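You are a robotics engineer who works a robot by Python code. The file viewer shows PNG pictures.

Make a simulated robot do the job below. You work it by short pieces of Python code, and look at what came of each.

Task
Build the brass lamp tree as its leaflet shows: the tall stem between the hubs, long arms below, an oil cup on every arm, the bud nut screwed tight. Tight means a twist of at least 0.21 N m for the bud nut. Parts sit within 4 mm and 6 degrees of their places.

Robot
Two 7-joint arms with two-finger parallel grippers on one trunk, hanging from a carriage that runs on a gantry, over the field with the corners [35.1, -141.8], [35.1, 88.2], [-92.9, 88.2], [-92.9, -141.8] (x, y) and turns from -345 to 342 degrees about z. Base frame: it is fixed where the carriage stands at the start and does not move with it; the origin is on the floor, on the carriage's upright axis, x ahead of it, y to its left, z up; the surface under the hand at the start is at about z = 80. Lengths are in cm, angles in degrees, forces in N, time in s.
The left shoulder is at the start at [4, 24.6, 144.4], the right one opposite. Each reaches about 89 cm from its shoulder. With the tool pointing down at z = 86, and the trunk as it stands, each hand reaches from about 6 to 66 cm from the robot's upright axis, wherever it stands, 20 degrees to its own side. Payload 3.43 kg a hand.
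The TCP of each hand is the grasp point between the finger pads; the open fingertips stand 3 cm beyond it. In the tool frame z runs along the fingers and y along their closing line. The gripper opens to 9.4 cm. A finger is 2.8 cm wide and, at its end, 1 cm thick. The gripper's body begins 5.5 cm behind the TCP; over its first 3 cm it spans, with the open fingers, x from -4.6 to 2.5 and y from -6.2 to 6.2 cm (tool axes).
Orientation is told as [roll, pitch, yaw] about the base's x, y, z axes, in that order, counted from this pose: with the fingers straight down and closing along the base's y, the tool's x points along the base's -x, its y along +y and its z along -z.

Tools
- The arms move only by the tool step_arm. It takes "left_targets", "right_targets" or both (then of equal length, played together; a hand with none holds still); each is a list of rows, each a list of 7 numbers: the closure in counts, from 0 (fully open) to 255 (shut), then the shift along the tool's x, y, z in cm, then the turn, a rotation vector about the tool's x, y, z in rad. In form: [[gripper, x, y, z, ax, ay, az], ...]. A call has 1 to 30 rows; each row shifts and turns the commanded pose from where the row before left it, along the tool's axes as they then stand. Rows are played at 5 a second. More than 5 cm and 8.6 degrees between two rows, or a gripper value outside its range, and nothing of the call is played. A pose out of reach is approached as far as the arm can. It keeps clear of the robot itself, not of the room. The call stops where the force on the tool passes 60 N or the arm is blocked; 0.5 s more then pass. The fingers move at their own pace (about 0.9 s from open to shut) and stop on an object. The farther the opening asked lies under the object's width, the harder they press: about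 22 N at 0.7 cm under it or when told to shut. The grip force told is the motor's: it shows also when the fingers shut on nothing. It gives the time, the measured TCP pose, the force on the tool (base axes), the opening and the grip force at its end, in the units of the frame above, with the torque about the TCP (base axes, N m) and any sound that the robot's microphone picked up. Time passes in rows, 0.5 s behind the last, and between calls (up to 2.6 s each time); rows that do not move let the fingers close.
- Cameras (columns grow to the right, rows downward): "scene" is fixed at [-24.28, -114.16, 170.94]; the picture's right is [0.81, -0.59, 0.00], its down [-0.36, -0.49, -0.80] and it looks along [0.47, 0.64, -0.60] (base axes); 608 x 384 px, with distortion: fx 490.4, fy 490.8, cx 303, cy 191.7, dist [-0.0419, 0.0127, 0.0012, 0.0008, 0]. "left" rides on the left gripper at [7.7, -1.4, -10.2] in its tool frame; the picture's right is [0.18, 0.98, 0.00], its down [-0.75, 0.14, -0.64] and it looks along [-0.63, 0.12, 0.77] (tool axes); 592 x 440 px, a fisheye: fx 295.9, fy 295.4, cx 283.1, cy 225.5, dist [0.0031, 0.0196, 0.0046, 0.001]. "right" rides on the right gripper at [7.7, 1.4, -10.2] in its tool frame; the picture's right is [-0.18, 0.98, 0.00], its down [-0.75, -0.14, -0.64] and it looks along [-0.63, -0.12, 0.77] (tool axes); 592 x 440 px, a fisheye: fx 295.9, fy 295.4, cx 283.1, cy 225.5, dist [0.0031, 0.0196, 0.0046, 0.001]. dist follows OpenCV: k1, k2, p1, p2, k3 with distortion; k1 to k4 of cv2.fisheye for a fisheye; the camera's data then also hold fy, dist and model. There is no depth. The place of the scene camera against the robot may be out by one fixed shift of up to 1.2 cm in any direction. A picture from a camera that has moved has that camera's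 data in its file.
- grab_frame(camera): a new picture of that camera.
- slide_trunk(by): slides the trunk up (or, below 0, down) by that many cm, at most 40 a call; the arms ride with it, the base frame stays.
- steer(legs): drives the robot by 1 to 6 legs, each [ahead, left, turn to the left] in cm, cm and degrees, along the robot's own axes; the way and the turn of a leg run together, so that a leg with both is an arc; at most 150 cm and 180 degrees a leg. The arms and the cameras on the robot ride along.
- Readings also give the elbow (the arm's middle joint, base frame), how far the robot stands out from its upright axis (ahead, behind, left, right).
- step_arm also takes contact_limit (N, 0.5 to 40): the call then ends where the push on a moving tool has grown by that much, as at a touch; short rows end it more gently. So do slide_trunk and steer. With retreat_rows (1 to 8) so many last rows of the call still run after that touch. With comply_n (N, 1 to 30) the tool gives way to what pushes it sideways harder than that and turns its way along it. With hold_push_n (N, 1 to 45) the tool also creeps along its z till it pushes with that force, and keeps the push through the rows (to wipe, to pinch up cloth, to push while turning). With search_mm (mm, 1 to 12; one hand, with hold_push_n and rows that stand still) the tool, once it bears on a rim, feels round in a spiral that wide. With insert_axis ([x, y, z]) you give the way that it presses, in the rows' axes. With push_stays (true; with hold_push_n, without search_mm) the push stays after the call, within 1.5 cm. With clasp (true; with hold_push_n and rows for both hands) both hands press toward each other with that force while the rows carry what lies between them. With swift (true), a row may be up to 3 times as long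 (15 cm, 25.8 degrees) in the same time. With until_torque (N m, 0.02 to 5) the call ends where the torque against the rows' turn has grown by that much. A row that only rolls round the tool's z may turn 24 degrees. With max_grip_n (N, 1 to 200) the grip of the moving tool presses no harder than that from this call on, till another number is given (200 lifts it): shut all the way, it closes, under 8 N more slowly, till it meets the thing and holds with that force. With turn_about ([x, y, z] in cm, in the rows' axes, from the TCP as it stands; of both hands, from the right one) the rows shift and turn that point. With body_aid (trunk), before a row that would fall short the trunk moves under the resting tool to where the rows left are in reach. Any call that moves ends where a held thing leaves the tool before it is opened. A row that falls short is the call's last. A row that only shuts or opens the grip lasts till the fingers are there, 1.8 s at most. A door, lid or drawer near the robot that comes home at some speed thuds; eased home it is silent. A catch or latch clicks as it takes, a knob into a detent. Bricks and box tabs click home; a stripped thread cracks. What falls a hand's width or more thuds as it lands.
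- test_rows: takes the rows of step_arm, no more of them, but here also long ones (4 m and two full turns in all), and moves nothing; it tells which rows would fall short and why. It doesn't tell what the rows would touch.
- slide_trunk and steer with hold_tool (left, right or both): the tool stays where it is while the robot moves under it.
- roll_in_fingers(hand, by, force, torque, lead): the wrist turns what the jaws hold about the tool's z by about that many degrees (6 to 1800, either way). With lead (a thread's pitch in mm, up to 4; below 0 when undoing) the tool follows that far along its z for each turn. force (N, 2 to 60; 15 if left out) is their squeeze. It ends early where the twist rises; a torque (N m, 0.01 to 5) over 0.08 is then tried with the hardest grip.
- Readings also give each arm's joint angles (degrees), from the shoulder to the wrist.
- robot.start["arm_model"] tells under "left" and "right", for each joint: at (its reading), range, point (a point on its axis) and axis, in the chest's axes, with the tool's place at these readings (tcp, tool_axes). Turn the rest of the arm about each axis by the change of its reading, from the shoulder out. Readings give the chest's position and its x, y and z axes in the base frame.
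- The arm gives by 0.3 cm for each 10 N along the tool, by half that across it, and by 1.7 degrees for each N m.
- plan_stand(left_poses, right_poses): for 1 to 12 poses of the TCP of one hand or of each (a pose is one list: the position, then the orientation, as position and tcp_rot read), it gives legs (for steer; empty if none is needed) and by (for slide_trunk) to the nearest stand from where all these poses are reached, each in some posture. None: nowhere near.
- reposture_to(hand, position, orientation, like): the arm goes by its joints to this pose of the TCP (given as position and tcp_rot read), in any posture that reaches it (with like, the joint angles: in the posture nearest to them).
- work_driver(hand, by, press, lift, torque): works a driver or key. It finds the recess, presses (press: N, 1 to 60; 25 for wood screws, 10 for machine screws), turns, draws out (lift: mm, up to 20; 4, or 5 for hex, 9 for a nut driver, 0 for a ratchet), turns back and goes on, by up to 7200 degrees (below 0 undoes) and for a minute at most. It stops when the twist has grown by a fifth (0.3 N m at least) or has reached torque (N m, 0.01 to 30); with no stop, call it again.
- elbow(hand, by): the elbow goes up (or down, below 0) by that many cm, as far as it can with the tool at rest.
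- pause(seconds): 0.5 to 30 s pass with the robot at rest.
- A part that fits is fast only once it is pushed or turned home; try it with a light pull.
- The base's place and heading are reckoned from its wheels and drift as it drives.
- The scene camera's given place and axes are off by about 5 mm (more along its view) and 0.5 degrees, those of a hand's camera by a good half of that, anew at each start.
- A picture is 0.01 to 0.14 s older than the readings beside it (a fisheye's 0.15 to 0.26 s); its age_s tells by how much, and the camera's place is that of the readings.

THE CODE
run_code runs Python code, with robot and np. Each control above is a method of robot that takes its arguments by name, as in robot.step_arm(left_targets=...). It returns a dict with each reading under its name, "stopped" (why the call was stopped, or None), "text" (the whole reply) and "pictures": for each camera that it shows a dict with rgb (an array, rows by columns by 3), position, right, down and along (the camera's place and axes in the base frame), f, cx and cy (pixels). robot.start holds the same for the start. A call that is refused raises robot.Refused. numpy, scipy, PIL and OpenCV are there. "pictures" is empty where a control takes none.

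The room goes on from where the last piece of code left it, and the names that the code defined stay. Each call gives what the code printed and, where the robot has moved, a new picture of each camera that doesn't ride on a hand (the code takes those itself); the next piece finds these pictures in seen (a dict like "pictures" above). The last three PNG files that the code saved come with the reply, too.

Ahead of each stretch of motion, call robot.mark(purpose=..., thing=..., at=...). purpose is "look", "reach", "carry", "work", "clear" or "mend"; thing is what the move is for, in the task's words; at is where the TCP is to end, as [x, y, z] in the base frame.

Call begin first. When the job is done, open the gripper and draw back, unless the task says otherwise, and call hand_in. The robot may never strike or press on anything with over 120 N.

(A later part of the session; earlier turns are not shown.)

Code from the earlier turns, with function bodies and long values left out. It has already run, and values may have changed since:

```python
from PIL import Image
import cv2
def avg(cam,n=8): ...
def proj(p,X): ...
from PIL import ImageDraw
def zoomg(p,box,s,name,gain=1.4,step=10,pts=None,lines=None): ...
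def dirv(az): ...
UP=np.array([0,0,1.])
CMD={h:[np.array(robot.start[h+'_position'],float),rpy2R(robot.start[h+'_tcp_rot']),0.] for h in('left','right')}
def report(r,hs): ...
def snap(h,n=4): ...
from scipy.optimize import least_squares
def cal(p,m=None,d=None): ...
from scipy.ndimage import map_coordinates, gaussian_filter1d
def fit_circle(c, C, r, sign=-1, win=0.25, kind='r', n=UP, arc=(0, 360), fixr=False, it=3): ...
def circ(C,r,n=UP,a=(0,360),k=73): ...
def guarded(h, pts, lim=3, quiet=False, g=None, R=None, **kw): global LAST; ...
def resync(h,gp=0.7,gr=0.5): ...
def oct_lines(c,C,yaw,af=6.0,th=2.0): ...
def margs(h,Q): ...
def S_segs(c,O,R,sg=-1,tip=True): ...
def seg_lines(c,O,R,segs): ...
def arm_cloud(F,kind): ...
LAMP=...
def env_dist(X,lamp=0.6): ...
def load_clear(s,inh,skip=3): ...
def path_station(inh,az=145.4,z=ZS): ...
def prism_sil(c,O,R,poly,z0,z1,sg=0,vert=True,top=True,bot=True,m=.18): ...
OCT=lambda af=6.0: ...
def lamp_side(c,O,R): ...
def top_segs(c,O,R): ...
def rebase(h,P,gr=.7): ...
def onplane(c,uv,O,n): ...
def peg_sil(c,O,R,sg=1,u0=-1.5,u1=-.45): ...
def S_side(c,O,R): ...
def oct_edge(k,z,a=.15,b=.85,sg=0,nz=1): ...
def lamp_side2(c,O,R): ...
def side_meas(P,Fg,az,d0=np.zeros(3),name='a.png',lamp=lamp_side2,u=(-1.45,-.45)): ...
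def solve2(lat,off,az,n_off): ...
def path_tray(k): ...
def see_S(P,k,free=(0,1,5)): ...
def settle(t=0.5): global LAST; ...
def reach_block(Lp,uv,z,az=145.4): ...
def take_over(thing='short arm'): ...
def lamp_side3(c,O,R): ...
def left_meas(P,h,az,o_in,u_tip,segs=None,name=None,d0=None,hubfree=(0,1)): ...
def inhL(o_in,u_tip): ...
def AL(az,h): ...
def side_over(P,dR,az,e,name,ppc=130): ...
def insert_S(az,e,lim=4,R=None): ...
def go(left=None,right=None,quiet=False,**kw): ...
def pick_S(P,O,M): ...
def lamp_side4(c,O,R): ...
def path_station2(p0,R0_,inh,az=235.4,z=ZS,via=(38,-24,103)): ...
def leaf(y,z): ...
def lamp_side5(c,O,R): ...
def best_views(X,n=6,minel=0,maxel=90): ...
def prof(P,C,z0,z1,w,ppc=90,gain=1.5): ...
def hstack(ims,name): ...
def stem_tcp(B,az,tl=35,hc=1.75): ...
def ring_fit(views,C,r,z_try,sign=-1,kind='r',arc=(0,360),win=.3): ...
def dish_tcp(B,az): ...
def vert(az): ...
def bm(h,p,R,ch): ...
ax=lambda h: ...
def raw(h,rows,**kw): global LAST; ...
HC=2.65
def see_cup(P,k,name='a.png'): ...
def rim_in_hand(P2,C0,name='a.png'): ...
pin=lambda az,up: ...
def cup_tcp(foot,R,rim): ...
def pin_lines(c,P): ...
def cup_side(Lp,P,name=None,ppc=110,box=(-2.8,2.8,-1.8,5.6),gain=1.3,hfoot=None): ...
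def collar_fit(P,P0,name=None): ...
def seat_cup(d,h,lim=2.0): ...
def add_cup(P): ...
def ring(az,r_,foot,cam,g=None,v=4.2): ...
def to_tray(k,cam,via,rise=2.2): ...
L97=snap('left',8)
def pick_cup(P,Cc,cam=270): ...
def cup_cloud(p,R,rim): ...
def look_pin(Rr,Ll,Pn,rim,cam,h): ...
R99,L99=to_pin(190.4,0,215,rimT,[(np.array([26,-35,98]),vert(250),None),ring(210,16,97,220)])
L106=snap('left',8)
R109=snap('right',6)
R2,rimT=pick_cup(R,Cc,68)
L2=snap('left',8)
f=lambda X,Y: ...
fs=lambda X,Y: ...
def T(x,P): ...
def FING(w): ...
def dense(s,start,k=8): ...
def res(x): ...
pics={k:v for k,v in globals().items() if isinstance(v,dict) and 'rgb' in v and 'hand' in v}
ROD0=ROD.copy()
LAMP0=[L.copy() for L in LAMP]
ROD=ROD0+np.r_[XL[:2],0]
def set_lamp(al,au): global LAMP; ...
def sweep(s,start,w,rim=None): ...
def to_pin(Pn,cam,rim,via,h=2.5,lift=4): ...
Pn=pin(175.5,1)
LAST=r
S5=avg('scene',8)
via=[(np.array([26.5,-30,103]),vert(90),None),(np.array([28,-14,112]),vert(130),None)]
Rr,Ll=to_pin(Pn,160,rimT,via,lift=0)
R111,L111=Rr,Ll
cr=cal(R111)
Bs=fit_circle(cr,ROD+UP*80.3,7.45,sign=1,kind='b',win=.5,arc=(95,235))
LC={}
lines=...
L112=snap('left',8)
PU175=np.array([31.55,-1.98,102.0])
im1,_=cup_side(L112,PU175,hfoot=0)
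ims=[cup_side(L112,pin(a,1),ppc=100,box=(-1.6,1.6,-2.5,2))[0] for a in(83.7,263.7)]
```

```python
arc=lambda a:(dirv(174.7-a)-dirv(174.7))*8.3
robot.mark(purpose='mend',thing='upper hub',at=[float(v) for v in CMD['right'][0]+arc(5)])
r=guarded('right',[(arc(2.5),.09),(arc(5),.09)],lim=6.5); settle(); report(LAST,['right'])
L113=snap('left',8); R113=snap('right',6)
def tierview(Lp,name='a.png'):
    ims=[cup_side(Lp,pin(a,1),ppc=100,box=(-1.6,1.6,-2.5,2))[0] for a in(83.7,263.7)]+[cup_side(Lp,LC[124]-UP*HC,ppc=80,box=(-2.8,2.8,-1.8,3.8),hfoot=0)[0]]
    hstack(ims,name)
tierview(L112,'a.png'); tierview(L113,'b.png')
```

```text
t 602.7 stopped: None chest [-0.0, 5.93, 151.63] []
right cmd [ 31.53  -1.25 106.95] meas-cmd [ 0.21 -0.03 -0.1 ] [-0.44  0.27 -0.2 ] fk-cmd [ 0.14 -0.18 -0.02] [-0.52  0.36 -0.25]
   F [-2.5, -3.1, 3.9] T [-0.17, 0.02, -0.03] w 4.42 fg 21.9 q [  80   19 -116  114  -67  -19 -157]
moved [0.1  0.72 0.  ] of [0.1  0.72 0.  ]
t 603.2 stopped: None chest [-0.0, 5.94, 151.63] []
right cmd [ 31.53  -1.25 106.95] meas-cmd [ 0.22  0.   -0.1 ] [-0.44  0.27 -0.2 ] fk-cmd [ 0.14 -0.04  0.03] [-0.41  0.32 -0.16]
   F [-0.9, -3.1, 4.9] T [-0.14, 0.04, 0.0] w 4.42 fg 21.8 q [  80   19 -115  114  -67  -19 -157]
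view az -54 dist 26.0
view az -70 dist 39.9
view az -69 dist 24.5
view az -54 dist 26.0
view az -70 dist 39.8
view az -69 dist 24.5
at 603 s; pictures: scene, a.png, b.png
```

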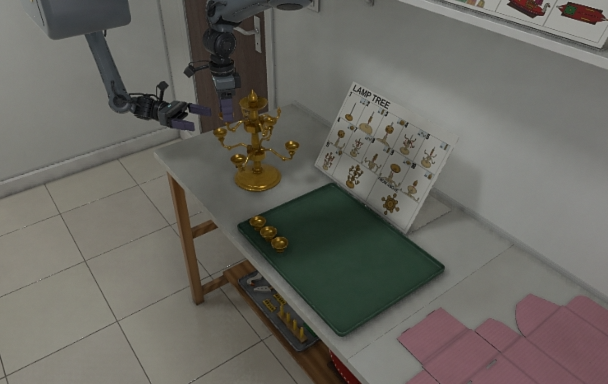

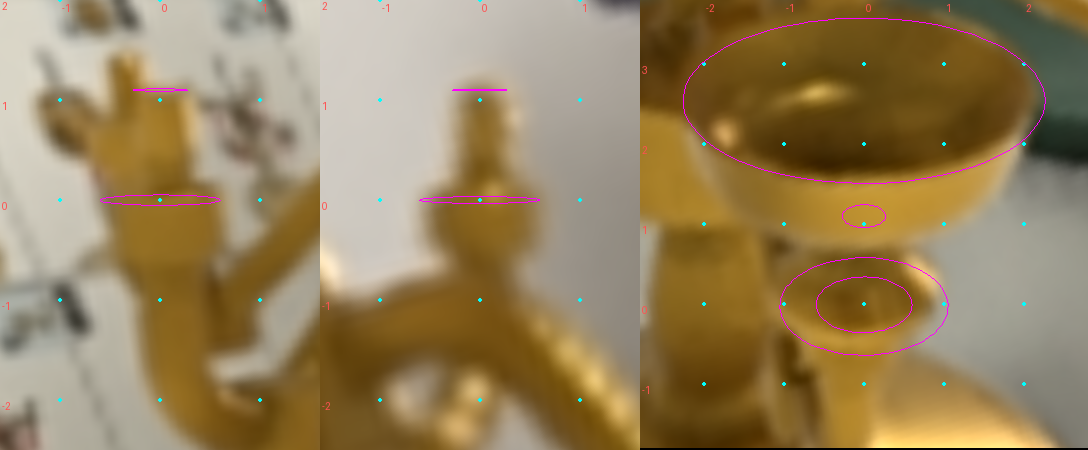

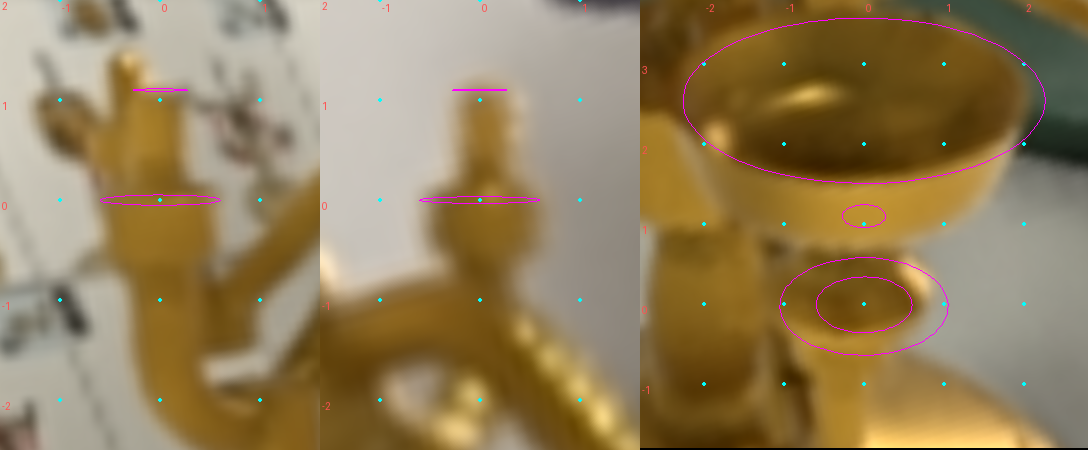

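```python
for k,v in pics.items():
    if k[0]=='L' and k[1:].isdigit() and int(k[1:])>=93: print(k,np.round(v['cmd'][0],0),end=' | ')
def hubview(Lp,rod,yawU,yawL,name):
    c=cal(Lp)
    ls=oct_lines(c,rod+UP*100.05,yawU)+[proj(c,[rod+dirv(yawU+22.5+45*k)*3.247+UP*z for z in(98.05,100.05)]) for k in range(8)]
    zoomg(Lp,(240,20,370,180),7,name,step=0,lines=ls if yawU is not None else None)
hubview(L111,np.array([39.85,-2.75,0]),84,34.7,'a.png')
zoomg(L111,(240,20,370,180),7,'b.png',step=0)
zoomg(L97,(220,20,350,180),7,'c.png',step=0)
```

```text
L93 [ 38.  11. 102.] | L95 [30. 17. 96.] | L96 [30. 17. 96.] | L97 [30. 17. 96.] | L99 [30. 17. 96.] | L100 [30. 17. 96.] | L101 [30. 17. 96.] | L103 [30. 17. 96.] | L104 [30. 17. 96.] | L105 [30. 17. 96.] | L106 [30. 17. 96.] | L108 [30. 17. 96.] | L109 [30. 17. 96.] | L110 [30. 17. 96.] | def arm_model(kind):
    L=box_lines(-.62,.62,0,1.42,-.62,.62)+box_lines(-.4,.4,-1.72,0,-.4,.4,0 if kind=='L' else 45)
    pth=[(0.6,1.0),(2.55,1.66),(6.95,-.68),(8.8,-.35),(9.5,.5),(9.5,3.15)] if kind=='L' else [(0.6,1.05),(1.7,1.5),(4.3,-.6),(5.5,-.35),(6,.5),(6,3.15)]
    L.append(np.array([[a,b,0] for a,b in pth])); L.append(circ([pth[-1][0],2.05,0],.6,n=(0,1,0),k=25)); return L

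at 603 s; pictures: a.png, b.png, c.png
```

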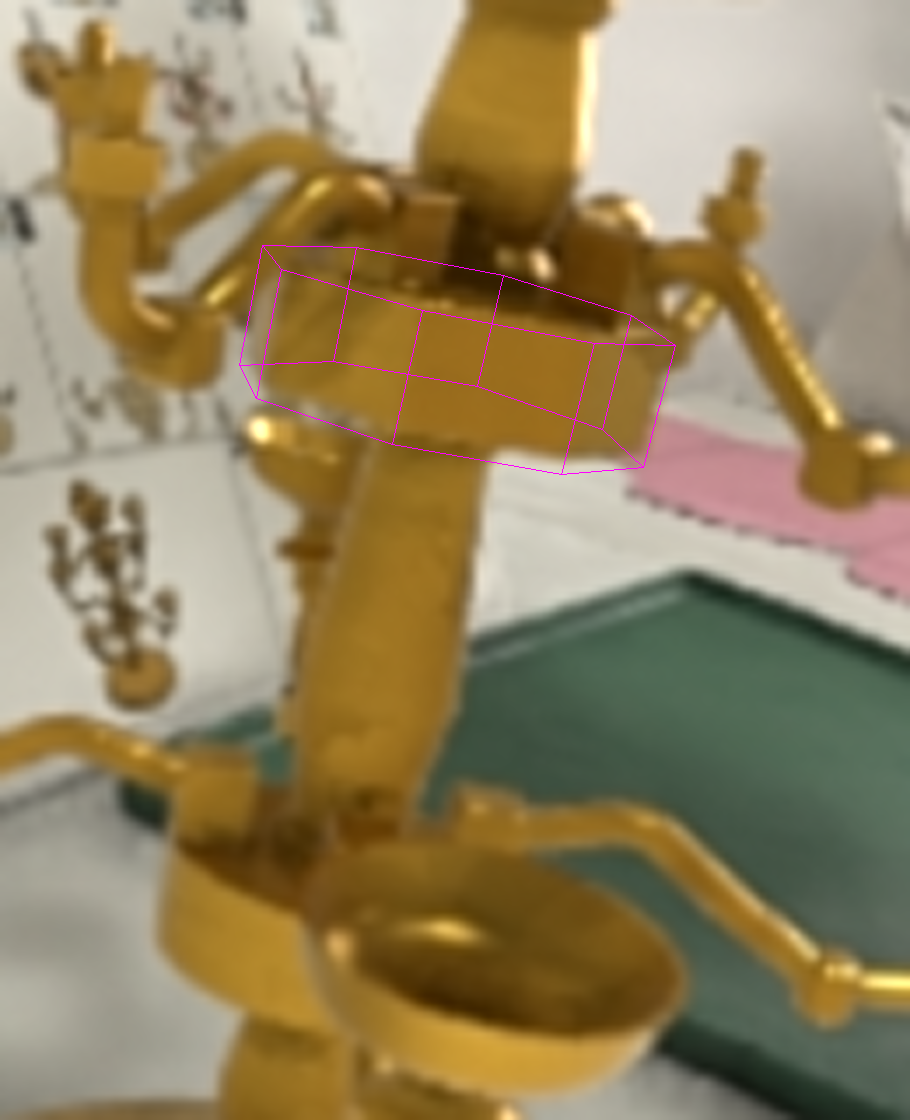

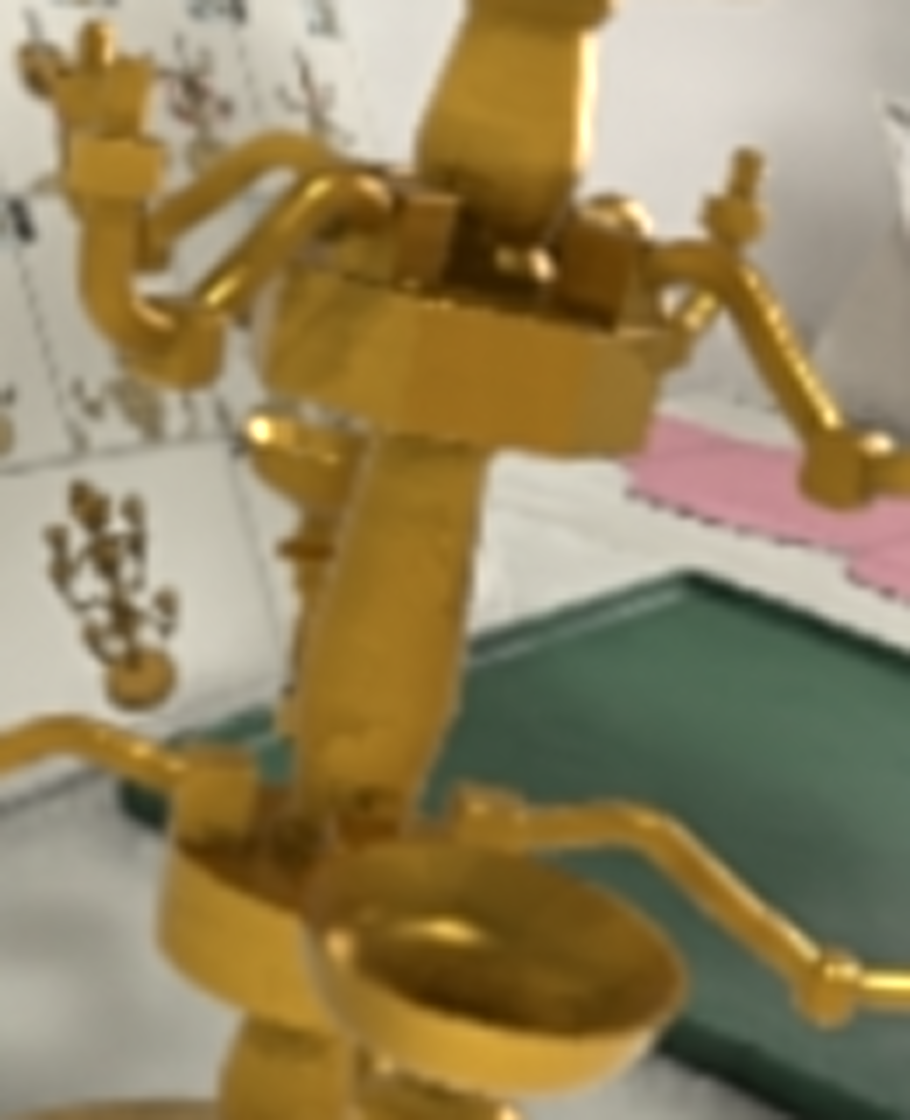

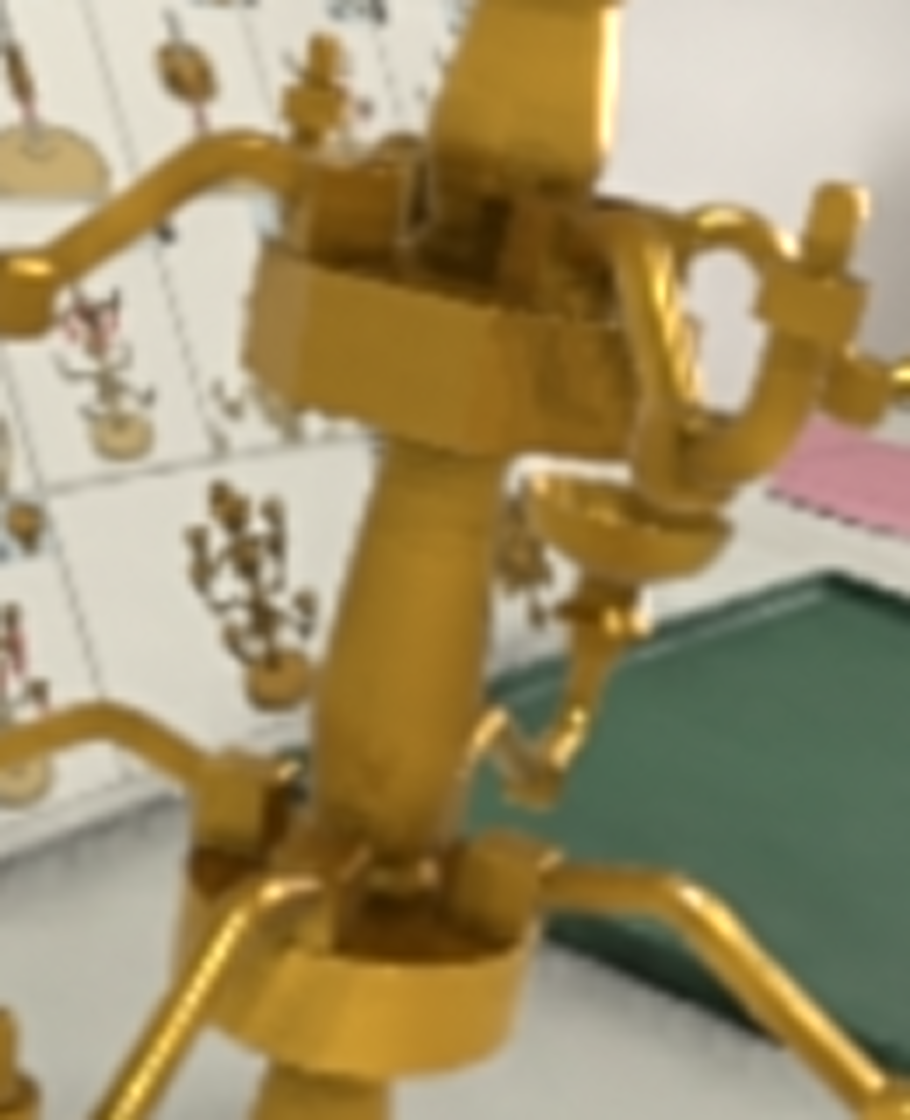

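```python
def shift(A,B,box):
    x0,y0,x1,y1=box; g=lambda p:cv2.GaussianBlur(np.asarray(p['rgb'],np.float32)[...,2]/(np.asarray(p['rgb'],np.float32).sum(-1)+10),(0,0),.8)
    a=g(A); b=g(B); yy,xx=np.mgrid[y0:y1,x0:x1]
    s=least_squares(lambda d:(map_coordinates(b,[yy+d[1],xx+d[0]],order=3)-a[y0:y1,x0:x1]).ravel()*100,[0.,0.],loss='soft_l1',f_scale=.5); return s.x.round(2)
BX={'tray corner':(325,98,350,112),'base L':(215,185,245,235),'base R':(310,205,335,240),'base front':(260,235,310,250),'cup34':(168,85,215,125),'cup124':(305,150,342,178),'cup214':(372,125,408,155),'U84':(244,38,262,68),'U264':(338,38,354,56),'tall stem':(282,92,312,130),'hub':(274,70,335,90)}
def shifts(A,B):
    for k,b in BX.items(): print(k,shift(A,B,b),end='; ')
    print()
shifts(L111,L112); shifts(L112,L113)
zoomg(L113,(150,0,430,260),4,'a.png',step=0)
im1,_=cup_side(L113,PU175+arc(5),hfoot=0); im0,_=cup_side(L112,PU175,hfoot=0); hstack([im0,im1],'b.png')
```

```text
tray corner [0.28 0.09]; base L [ 0.   -0.03]; base R [-0.03 -0.04]; base front [-0.18 -0.06]; cup34 [ 0.1  -0.14]; cup124 [-1.11 -0.25]; cup214 [0.15 0.17]; U84 [-0.34 -0.1 ]; U264 [0.42 0.04]; tall stem [ 0.07 -0.19]; hub [ 0.03 -0.03]; 
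tray corner [-0.17 -0.03]; base L [-0.35  0.27]; base R [-0.11  0.15]; base front [0.16 0.14]; cup34 [-0.18 -0.08]; cup124 [-0.87  0.01]; cup214 [0.09 0.26]; U84 [-0.73 -0.1 ]; U264 [ 0.32 -0.01]; tall stem [-0.16 -0.07]; hub [-0.18  0.  ]; 
view az -78 dist 28.6
view az -78 dist 29.3
at 603 s; pictures: a.png, b.png
```

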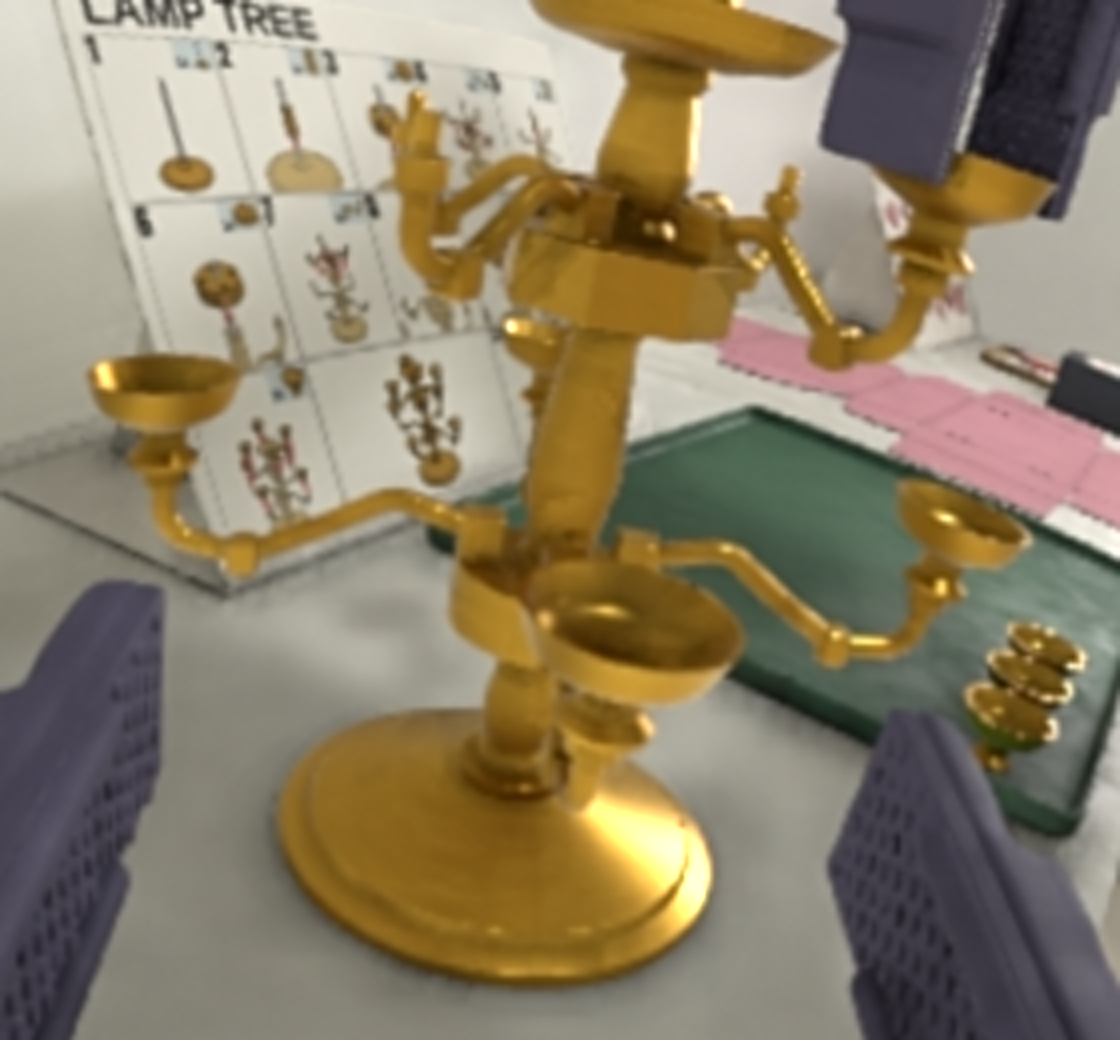

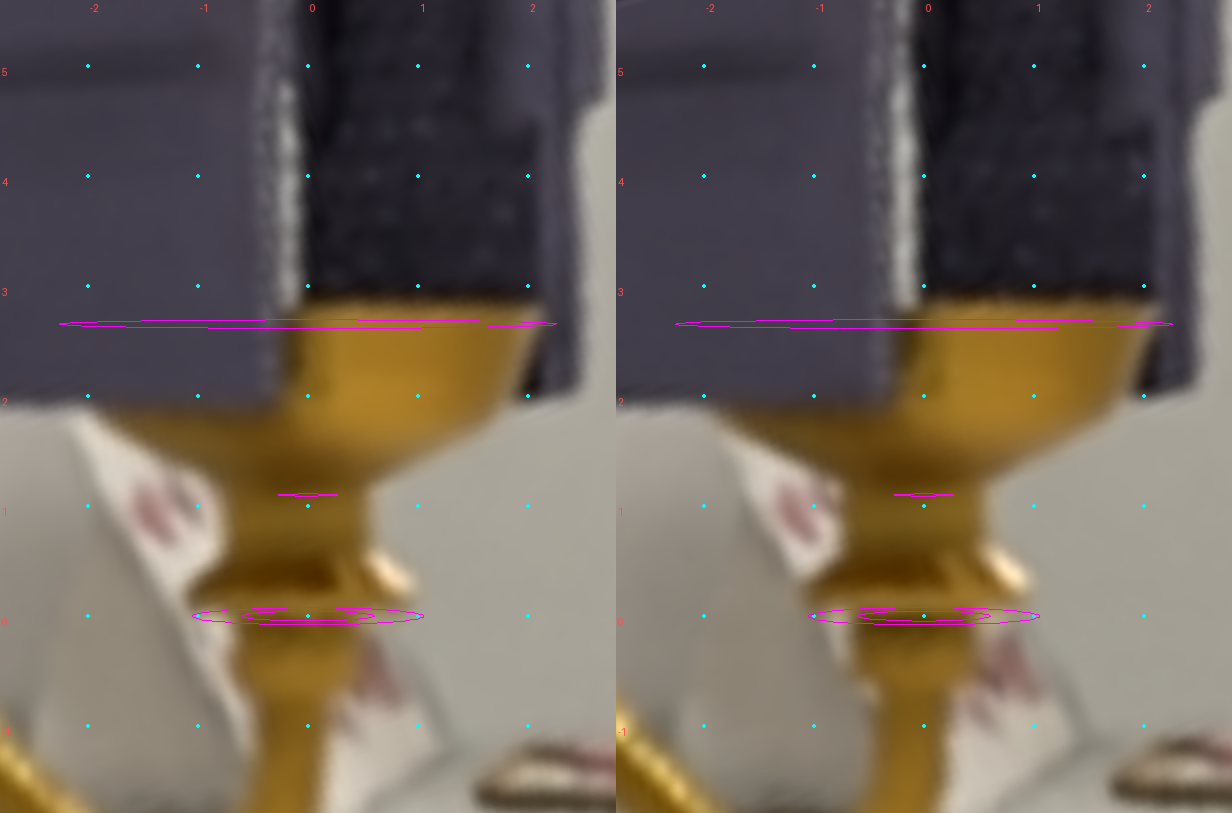

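```python
shifts(L2,L111)
BX0={'tray corner':(325,98,350,112),'base L':(197,195,225,240),'base R':(300,205,322,240),'U144':(326,42,346,72),'U234':(352,44,368,66),'U324':(258,22,272,42),'U54':(195,15,215,50)}
seq=[95,96,97,99,100,101,103,104,105,106,108,109,110]
for k in seq:
    B=globals()['L%d'%k]; print(k,np.round(B['cmd'][0],1),{n:shift(L97,B,b).tolist() for n,b in BX0.items() if n in('tray corner','U144','U234','U324','base R')})
zoomg(L97,(150,0,430,260),3,'a.png',step=20)
```

```text
tray corner [-0.38 -0.13]; base L [-0.12 -0.05]; base R [-0.68  0.96]; base front [ 0.34 -0.  ]; cup34 [ 0.16 -0.17]; cup124 [ 0.46 -0.19]; cup214 [ 0.15 -0.13]; U84 [ 0.02 -0.13]; U264 [ 0.12 -0.09]; tall stem [ 0.11 -0.07]; hub [ 0.01 -0.06]; 
95 [29.6 17.4 96.3] {'tray corner': [-0.13, -0.12], 'base R': [-0.36, 0.13], 'U144': [-0.18, -0.32], 'U234': [-0.1, -0.04], 'U324': [-0.01, -0.04]}
96 [29.6 17.4 96.3] {'tray corner': [3.89, 1.39], 'base R': [-0.31, 0.15], 'U144': [-0.05, -0.24], 'U234': [-0.07, -0.02], 'U324': [0.01, 0.03]}
97 [29.6 17.4 96.3] {'tray corner': [0.0, 0.0], 'base R': [0.0, 0.0], 'U144': [0.0, 0.0], 'U234': [0.0, 0.0], 'U324': [0.0, 0.0]}
99 [29.6 17.4 96.3] {'tray corner': [0.1, -0.03], 'base R': [-0.18, 0.16], 'U144': [-0.15, -0.11], 'U234': [-0.12, -0.11], 'U324': [-0.08, -0.04]}
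100 [29.6 17.4 96.3] {'tray corner': [0.12, -0.0], 'base R': [-0.07, 0.17], 'U144': [0.03, 0.03], 'U234': [-0.04, 0.05], 'U324': [-0.02, -0.01]}
101 [29.6 17.4 96.3] {'tray corner': [-0.02, -0.06], 'base R': [-0.0, 0.05], 'U144': [-0.05, -0.11], 'U234': [-0.11, -0.03], 'U324': [-0.05, -0.1]}
103 [29.6 17.4 96.3] {'tray corner': [-0.1, -0.04], 'base R': [-0.14, 0.12], 'U144': [-0.05, -0.12], 'U234': [-0.11, -0.06], 'U324': [-0.04, -0.03]}
104 [29.6 17.4 96.3] {'tray corner': [-0.18, -0.08], 'base R': [-0.16, 0.15], 'U144': [-0.07, -0.12], 'U234': [-0.1, -0.1], 'U324': [-0.07, -0.05]}
105 [29.6 17.4 96.3] {'tray corner': [0.12, 0.0], 'base R': [0.01, 0.19], 'U144': [0.23, 0.04], 'U234': [0.03, -0.03], 'U324': [0.08, 0.02]}
106 [29.6 17.4 96.3] {'tray corner': [-0.24, -0.11], 'base R': [0.03, -0.01], 'U144': [-0.03, -0.13], 'U234': [-0.11, -0.1], 'U324': [-0.08, -0.13]}
108 [29.6 17.4 96.3] {'tray corner': [-0.18, -0.09], 'base R': [-0.15, 0.15], 'U144': [-0.5, -0.39], 'U234': [0.13, -0.15], 'U324': [7.49, -21.99]}
109 [29.6 17.4 96.3] {'tray corner': [-0.22, -0.09], 'base R': [-0.08, 0.09], 'U144': [-0.45, -0.37], 'U234': [0.15, -0.12], 'U324': [7.84, -14.18]}
110 [29.6 17.4 96.3] {'tray corner': [-0.04, -0.03], 'base R': [-0.18, 0.21], 'U144': [-0.38, -0.29], 'U234': [0.11, -0.08], 'U324': [11.51, -11.76]}
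at 603 s; pictures: a.png
```

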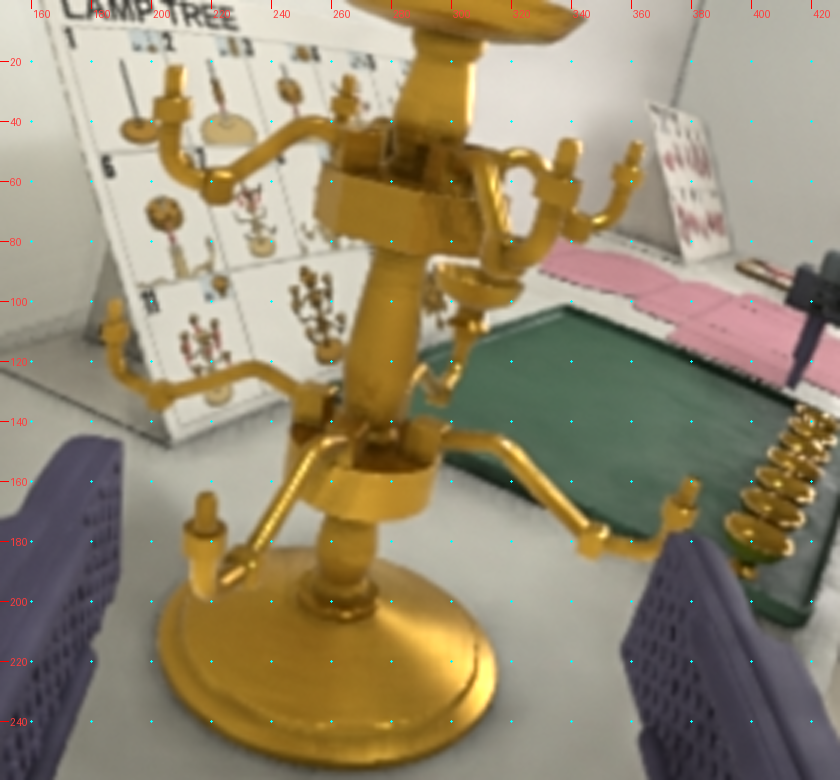

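```python
robot.mark(purpose='mend',thing='upper hub',at=[float(v) for v in CMD['right'][0]+arc(8.5)-arc(5)])
r=guarded('right',[(arc(6)-arc(5)+UP*.12,.07),(arc(8.5)-arc(5)+UP*.14,.07)],lim=5); settle(); report(LAST,['right'])
L114=snap('left',8); R114=snap('right',6); shifts(L113,L114); tierview(L114,'a.png')
```

```text
t 605.0 stopped: None chest [-0.0, 5.92, 151.63] []
right cmd [ 31.64  -0.76 107.09] meas-cmd [ 0.29 -0.2  -0.01] [-0.75  0.27 -0.2 ] fk-cmd [ 0.13 -0.2  -0.01] [-0.65  0.34 -0.21]
   F [-1.5, -5.0, 1.7] T [-0.19, 0.05, -0.01] w 4.42 fg 22.1 q [  81   18 -115  113  -68  -19 -156]
moved [0.11 0.5  0.14] of [0.11 0.5  0.14]
t 605.5 stopped: None chest [-0.0, 5.92, 151.63] []
right cmd [ 31.64  -0.76 107.09] meas-cmd [ 0.3  -0.17 -0.01] [-0.62  0.33 -0.2 ] fk-cmd [ 0.23 -0.14  0.01] [-0.58  0.27 -0.21]
   F [-3.3, -3.2, 3.9] T [-0.18, 0.08, -0.05] w 4.42 fg 21.5 q [  81   18 -115  113  -68  -19 -157]
tray corner [0.03 0.13]; base L [-0.18  0.18]; base R [-0.11  0.14]; base front [-0.06  0.11]; cup34 [-0.03 -0.1 ]; cup124 [-1.32 -0.02]; cup214 [0.11 0.35]; U84 [-1.01  0.01]; U264 [0.48 0.26]; tall stem [-0.05 -0.14]; hub [-0.14  0.08]; 
view az -54 dist 25.9
view az -70 dist 39.8
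view az -69 dist 24.4
at 606 s; pictures: scene, a.png
```

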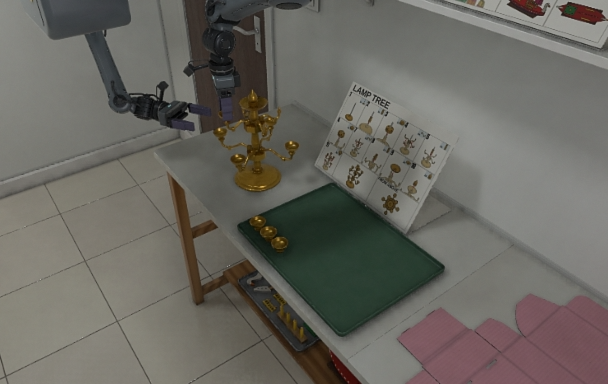

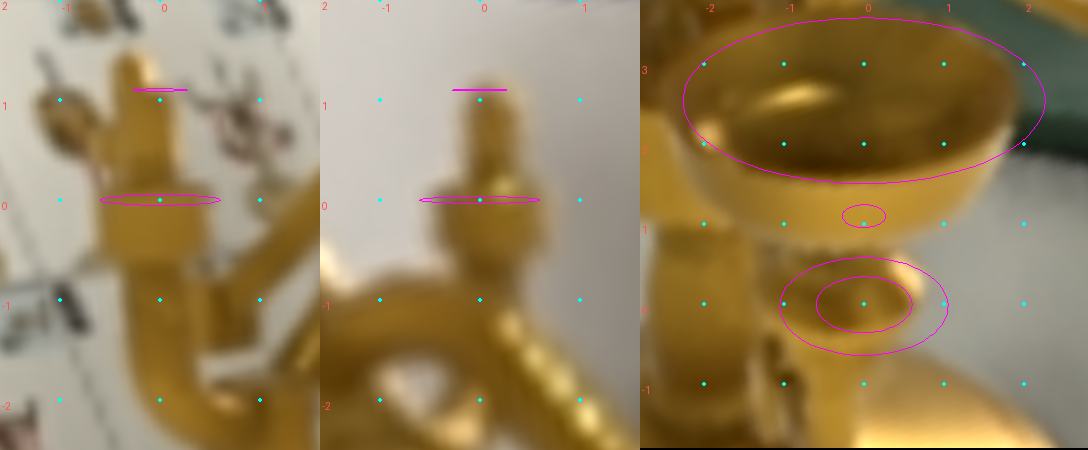

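```python
def base_top(P,rod,ppc=40,hp=.5):
    c=cal(P); n=int(16*ppc); y,x=np.mgrid[8:-8:n*1j,-8:8:n*1j]; r=np.hypot(x,y); z=np.interp(r,[0,1.5,6.3,6.6,7.4,7.6],[82.8,82.7,81.2,80.9,80.7,80])
    uv=proj(c,np.stack([rod[0]+x,rod[1]+y,z],-1)); img=np.asarray(P['rgb'],np.float32)
    a=np.stack([map_coordinates(img[...,k],[uv[...,1],uv[...,0]],order=3) for k in range(3)],-1)
    g=np.log(a[...,:2].sum(-1).clip(5)); d=g-cv2.GaussianBlur(g,(0,0),hp*ppc)
    return a,d
tl=[]
for P,rod in((R109,ROD0),(R99,ROD0),(R114,np.array([39.85,-2.75])),(L97,ROD0),(L106,ROD0),(L114,np.array([39.85,-2.75]))):
    a,d=base_top(P,rod,30); tl.append(np.clip(128+d*1500,0,255).astype(np.uint8))
Image.fromarray(np.vstack([np.hstack(tl[:3]),np.hstack(tl[3:])])).save('a.png')
```

```text
at 606 s; pictures: a.png
```

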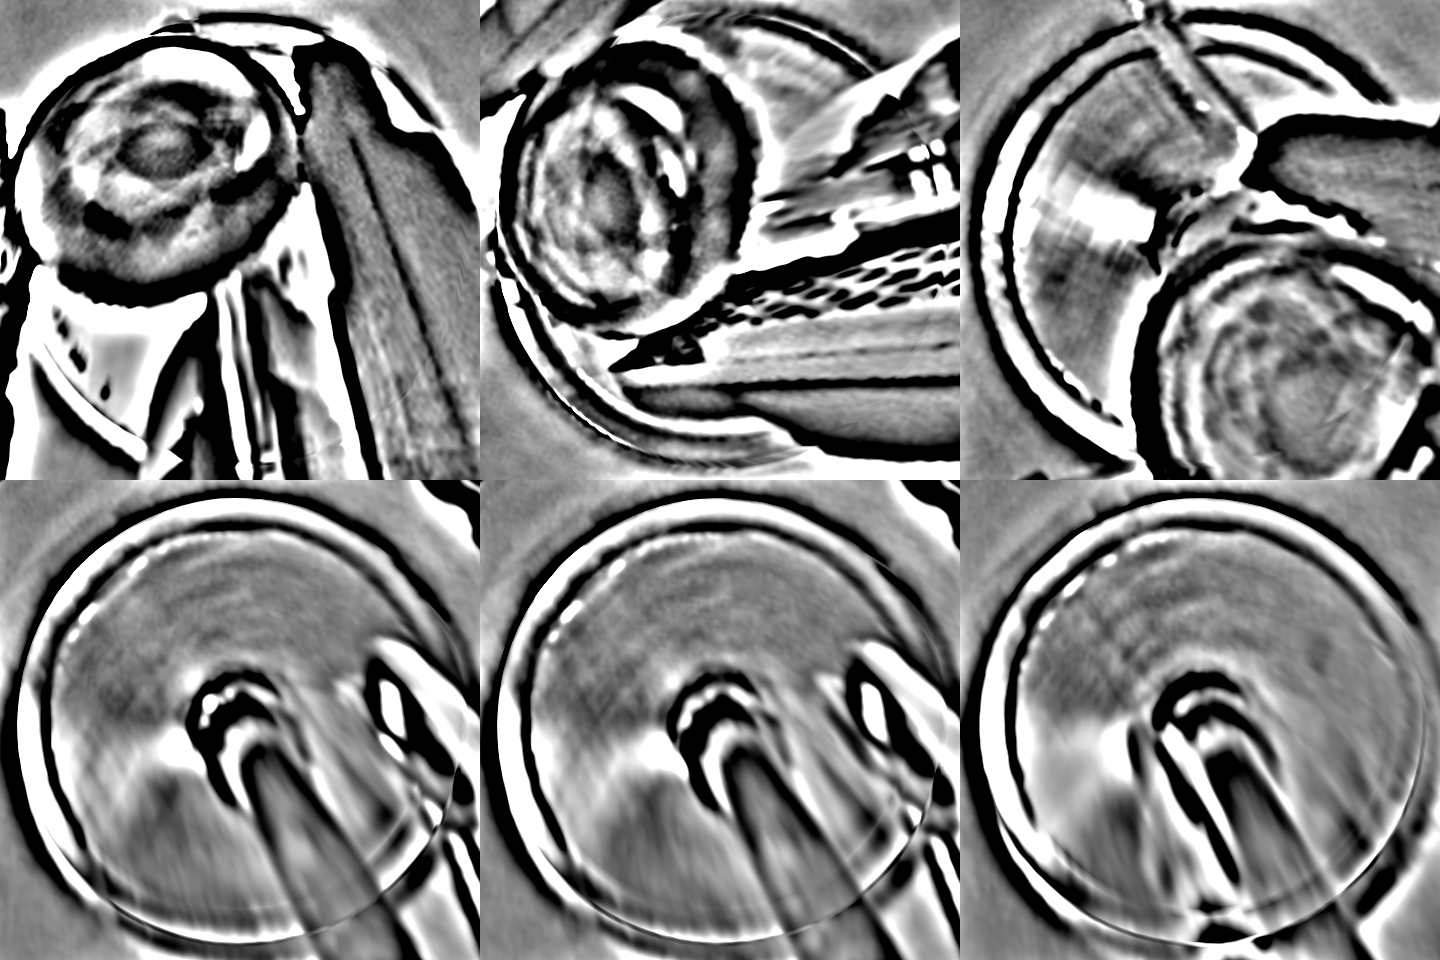

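```python
from scipy.ndimage import gaussian_filter
AZs=np.arange(20,200,.5); Rs=np.arange(2.0,6.3,.04)
def base_center(P,rod):
    return fit_circle(cal(P),np.r_[rod[:2],80.05],7.45,sign=1,kind='b',win=.4,arc=(30,215),fixr=True)[0]
def polar(P,rod,ctr=True):
    c=cal(P); C=base_center(P,rod) if ctr else rod
    a,r=np.meshgrid(np.radians(AZs),Rs); z=np.interp(r,[0,1.5,6.3],[82.8,82.7,81.2])
    uv=proj(c,np.stack([C[0]+r*np.cos(a),C[1]+r*np.sin(a),z],-1)); img=np.asarray(P['rgb'],np.float32)[...,:2].sum(-1)
    g=np.log(map_coordinates(img,[uv[...,1],uv[...,0]],order=3)); return gaussian_filter(g,(1,1.5))-gaussian_filter(g,(8,9)),C
rod1=np.array([39.85,-2.75,0])
Pb=[polar(globals()['L%d'%k],ROD0) for k in(95,96,97,101,103,104,105,106)]; print([p[1].round(2) for p in Pb]); A=np.mean([p[0] for p in Pb],0)
L114b=snap('left',24)
Pa=[polar(P,rod1) for P in(L2,L111,L112,L113,L114b)]; print([p[1].round(2) for p in Pa])
im=np.vstack([A,(Pa[0][0]+Pa[1][0])/2,Pa[4][0]]); Image.fromarray(np.clip(128+im*4000,0,255).astype(np.uint8)).resize((360*3,im.shape[0]*3),Image.BICUBIC).save('a.png')
def corr(A,B,a0=50,a1=135,rng=(10,40)):
    best=[]; ia=(AZs>=a0)&(AZs<=a1); ir=np.arange(12,len(Rs)-14)
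    for da in np.arange(*rng,.25):
        cc=[]
        for dr in np.arange(-5,5.1,1):
            yy,xx=np.meshgrid(ir+dr,np.where(ia)[0]+da/.5,indexing='ij'); b=map_coordinates(B,[yy,xx],order=1,mode='nearest'); cc.append(np.corrcoef(A[np.ix_(ir,ia)].ravel(),b.ravel())[0,1])
        best.append((max(cc),da,np.argmax(cc)-5))
    best=np.array(best); return best[best[:,0].argmax()].round(2),best
for p in Pa: b,cv_=corr(A,p[0]); print(b,cv_[::8,0].round(2))
for p in Pa: print(corr(Pa[1][0],p[0],50,160,(-5,5))[0])
```

```text
[array([40.49, -0.17, 80.05]), array([40.48, -0.14, 80.05]), array([40.47, -0.12, 80.05]), array([40.48, -0.18, 80.05]), array([40.51, -0.18, 80.05]), array([40.52, -0.15, 80.05]), array([40.52, -0.16, 80.05]), array([40.48, -0.18, 80.05])]
[array([39.87, -2.83, 80.05]), array([39.9 , -2.89, 80.05]), array([39.89, -2.87, 80.05]), array([39.93, -2.83, 80.05]), array([39.97, -2.86, 80.05])]
[ 0.05 10.   -5.  ] [0.05 0.03 0.03 0.03 0.03 0.04 0.04 0.05 0.04 0.03 0.01 0.02 0.03 0.03 0.02]
[ 0.1 10.  -4. ] [ 0.1   0.09  0.06  0.03 -0.    0.    0.03  0.06  0.09  0.1   0.09  0.07  0.06  0.06  0.07]
[ 0.11 39.75  1.  ] [0.1  0.09 0.08 0.05 0.04 0.04 0.06 0.08 0.09 0.09 0.07 0.07 0.08 0.08 0.09]
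[ 0.16 39.75  1.  ] [ 0.1   0.09  0.06  0.02 -0.01 -0.02  0.    0.02  0.04  0.07  0.07  0.08  0.1   0.12  0.15]
[ 0.13 39.75  0.  ] [0.09 0.09 0.07 0.05 0.03 0.03 0.03 0.04 0.04 0.04 0.02 0.05 0.07 0.08 0.09]
[0.72 0.25 0.  ]
[1. 0. 0.]
[ 0.9  -0.25  0.  ]
[0.85 0.25 0.  ]
[0.81 0.25 0.  ]
at 606 s; pictures: a.png
```

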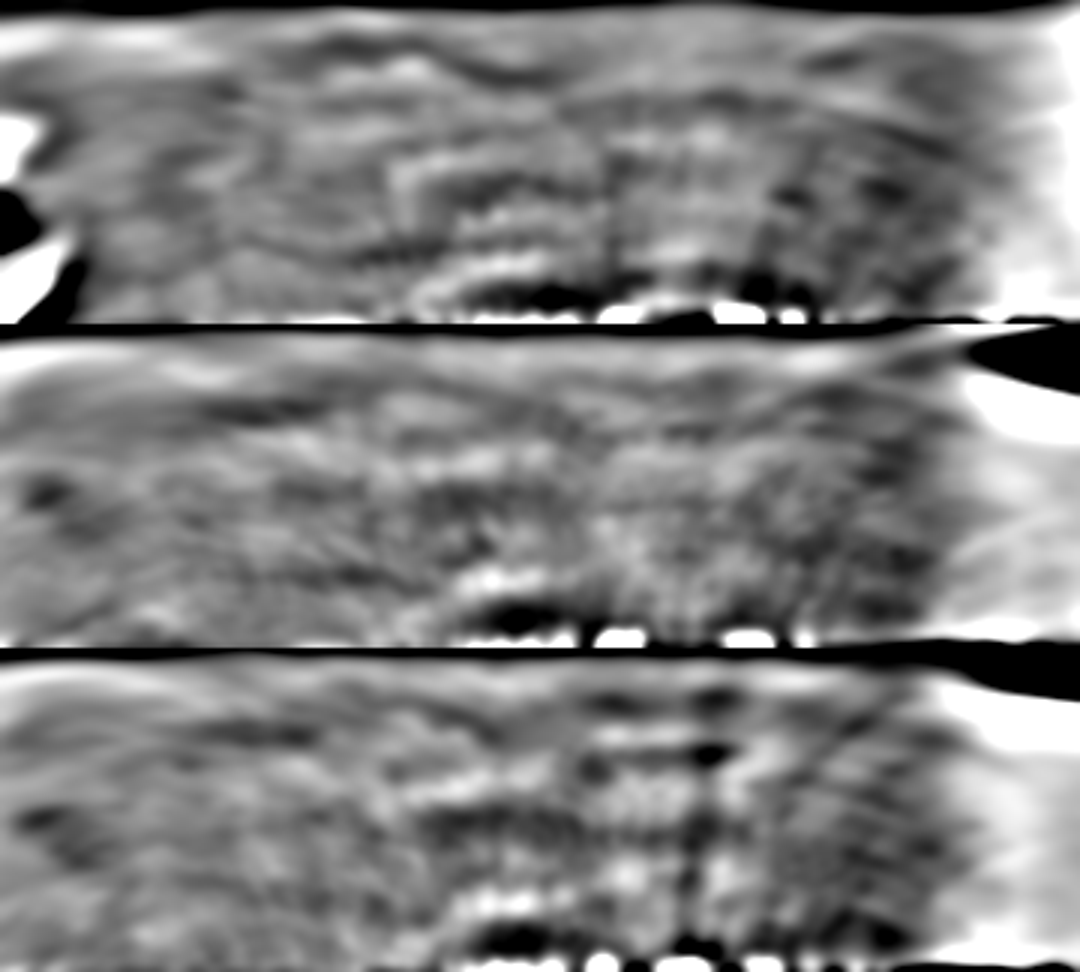

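```python
cands=[]
for k,v in pics.items():
    try: c=cal(v)
    except Exception: continue
    X=ROD0+dirv(4)*4.1+UP*81.9; d=X-c['position']; uv=proj(c,X)
    if np.linalg.norm(d)<48 and 10<uv[0]<580 and 10<uv[1]<240 and k not in('Ll','R2','R','Rr','L2'): cands.append((k,round(np.linalg.norm(d)),round(np.degrees(np.arcsin(-d[2]/np.linalg.norm(d))))))
print(cands)
def sheet(ks,name,rod=ROD0,n=6,ppc=15):
    T_=[]
    for k in ks:
        a,d=base_top(pics[k] if k in pics else globals()[k],rod,ppc,hp=.8); im=Image.fromarray(np.clip(128+d*900,0,255).astype(np.uint8)).convert('RGB'); ImageDraw.Draw(im).text((2,2),k,fill=(255,0,0)); T_.append(np.array(im))
    while len(T_)%n: T_.append(T_[0]*0)
    Image.fromarray(np.vstack([np.hstack(T_[i:i+n]) for i in range(0,len(T_),n)])).save(name)
ks=[k for k,_,_ in cands]
sheet(ks[:30],'a.png'); sheet(ks[30:60],'b.png'); 
if len(ks)>60: sheet(ks[60:90],'c.png')
```

```text
[('L0', 41, 80), ('c', 39, 34), ('R3', 44, 77), ('L1', 46, 56), ('R4', 42, 79), ('R5', 40, 79), ('L3', 46, 56), ('R6', 33, 76), ('R7', 19, 66), ('L4', 46, 56), ('R9', 43, 78), ('L5', 46, 56), ('R10', 42, 79), ('L6', 46, 56), ('R11', 41, 79), ('R12', 38, 78), ('R13', 23, 70), ('L7', 46, 56), ('L8', 46, 56), ('R17', 21, 38), ('L9', 46, 56), ('R18', 20, 32), ('L10', 46, 56), ('R21', 19, 46), ('L11', 46, 56), ('cR', 35, 46), ('cL', 46, 56), ('cR17', 21, 38), ('R22', 17, 40), ('L12', 46, 56), ('L13', 46, 56), ('L14', 43, 55), ('L15', 37, 53), ('L16', 37, 53), ('R28', 35, 46), ('L17', 23, 62), ('R29', 35, 46), ('L18', 21, 59), ('L19', 42, 54), ('L20', 42, 54), ('L21', 37, 52), ('R34', 40, 45), ('L22', 25, 54), ('R35', 40, 45), ('L23', 24, 53), ('c0', 39, 34), ('R36', 40, 45), ('L24', 23, 50), ('L25', 45, 57), ('R38', 46, 80), ('L26', 45, 57), ('L27', 45, 57), ('R39', 28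, 74), ('L28', 45, 57), ('R42', 42, 79), ('L42', 45, 57), ('cl', 39, 34), ('R43', 41, 78), ('L43', 45, 57), ('R44', 38, 77), ('R45', 33, 75), ('L45', 45, 57), ('L50', 43, 70), ('L52', 43, 70), ('L53', 39, 69), ('L54', 39, 69), ('L55', 37, 67), ('L57', 43, 71), ('L59', 43, 71), ('L60', 39, 68), ('L61', 39, 68), ('L62', 35, 75), ('L64', 43, 70), ('L65', 43, 70), ('L66', 39, 69), ('L67', 39, 69), ('L68', 35, 78), ('L70', 43, 70), ('L71', 43, 70), ('L72', 39, 69), ('L73', 39, 69), ('L74', 36, 68), ('R78', 44, 84), ('R79', 36, 83), ('R82', 42, 83), ('R83', 40, 82), ('R87', 40, 85), ('R88', 39, 85), ('R89', 39, 75), ('R95', 34, 55), ('L95', 39, 34), ('R96', 32, 52), ('L96', 39, 34), ('L97', 39, 34), ('R99', 36, 49), ('L99', 39, 34), ('L100', 39, 34), ('L101', 39, 34), ('R103', 32, 61), ('L103', 39, 34), ('R104', 31, 61), ('L104', 39, 34), ('L105', 39, 34), ('L106', 39, 34), ('R108', 34, 54), ('L108', 39, 34), ('R109', 33, 54), ('L109', 39, 34), ('L110', 39, 34)]
at 606 s; pictures: a.png, b.png, c.png
```

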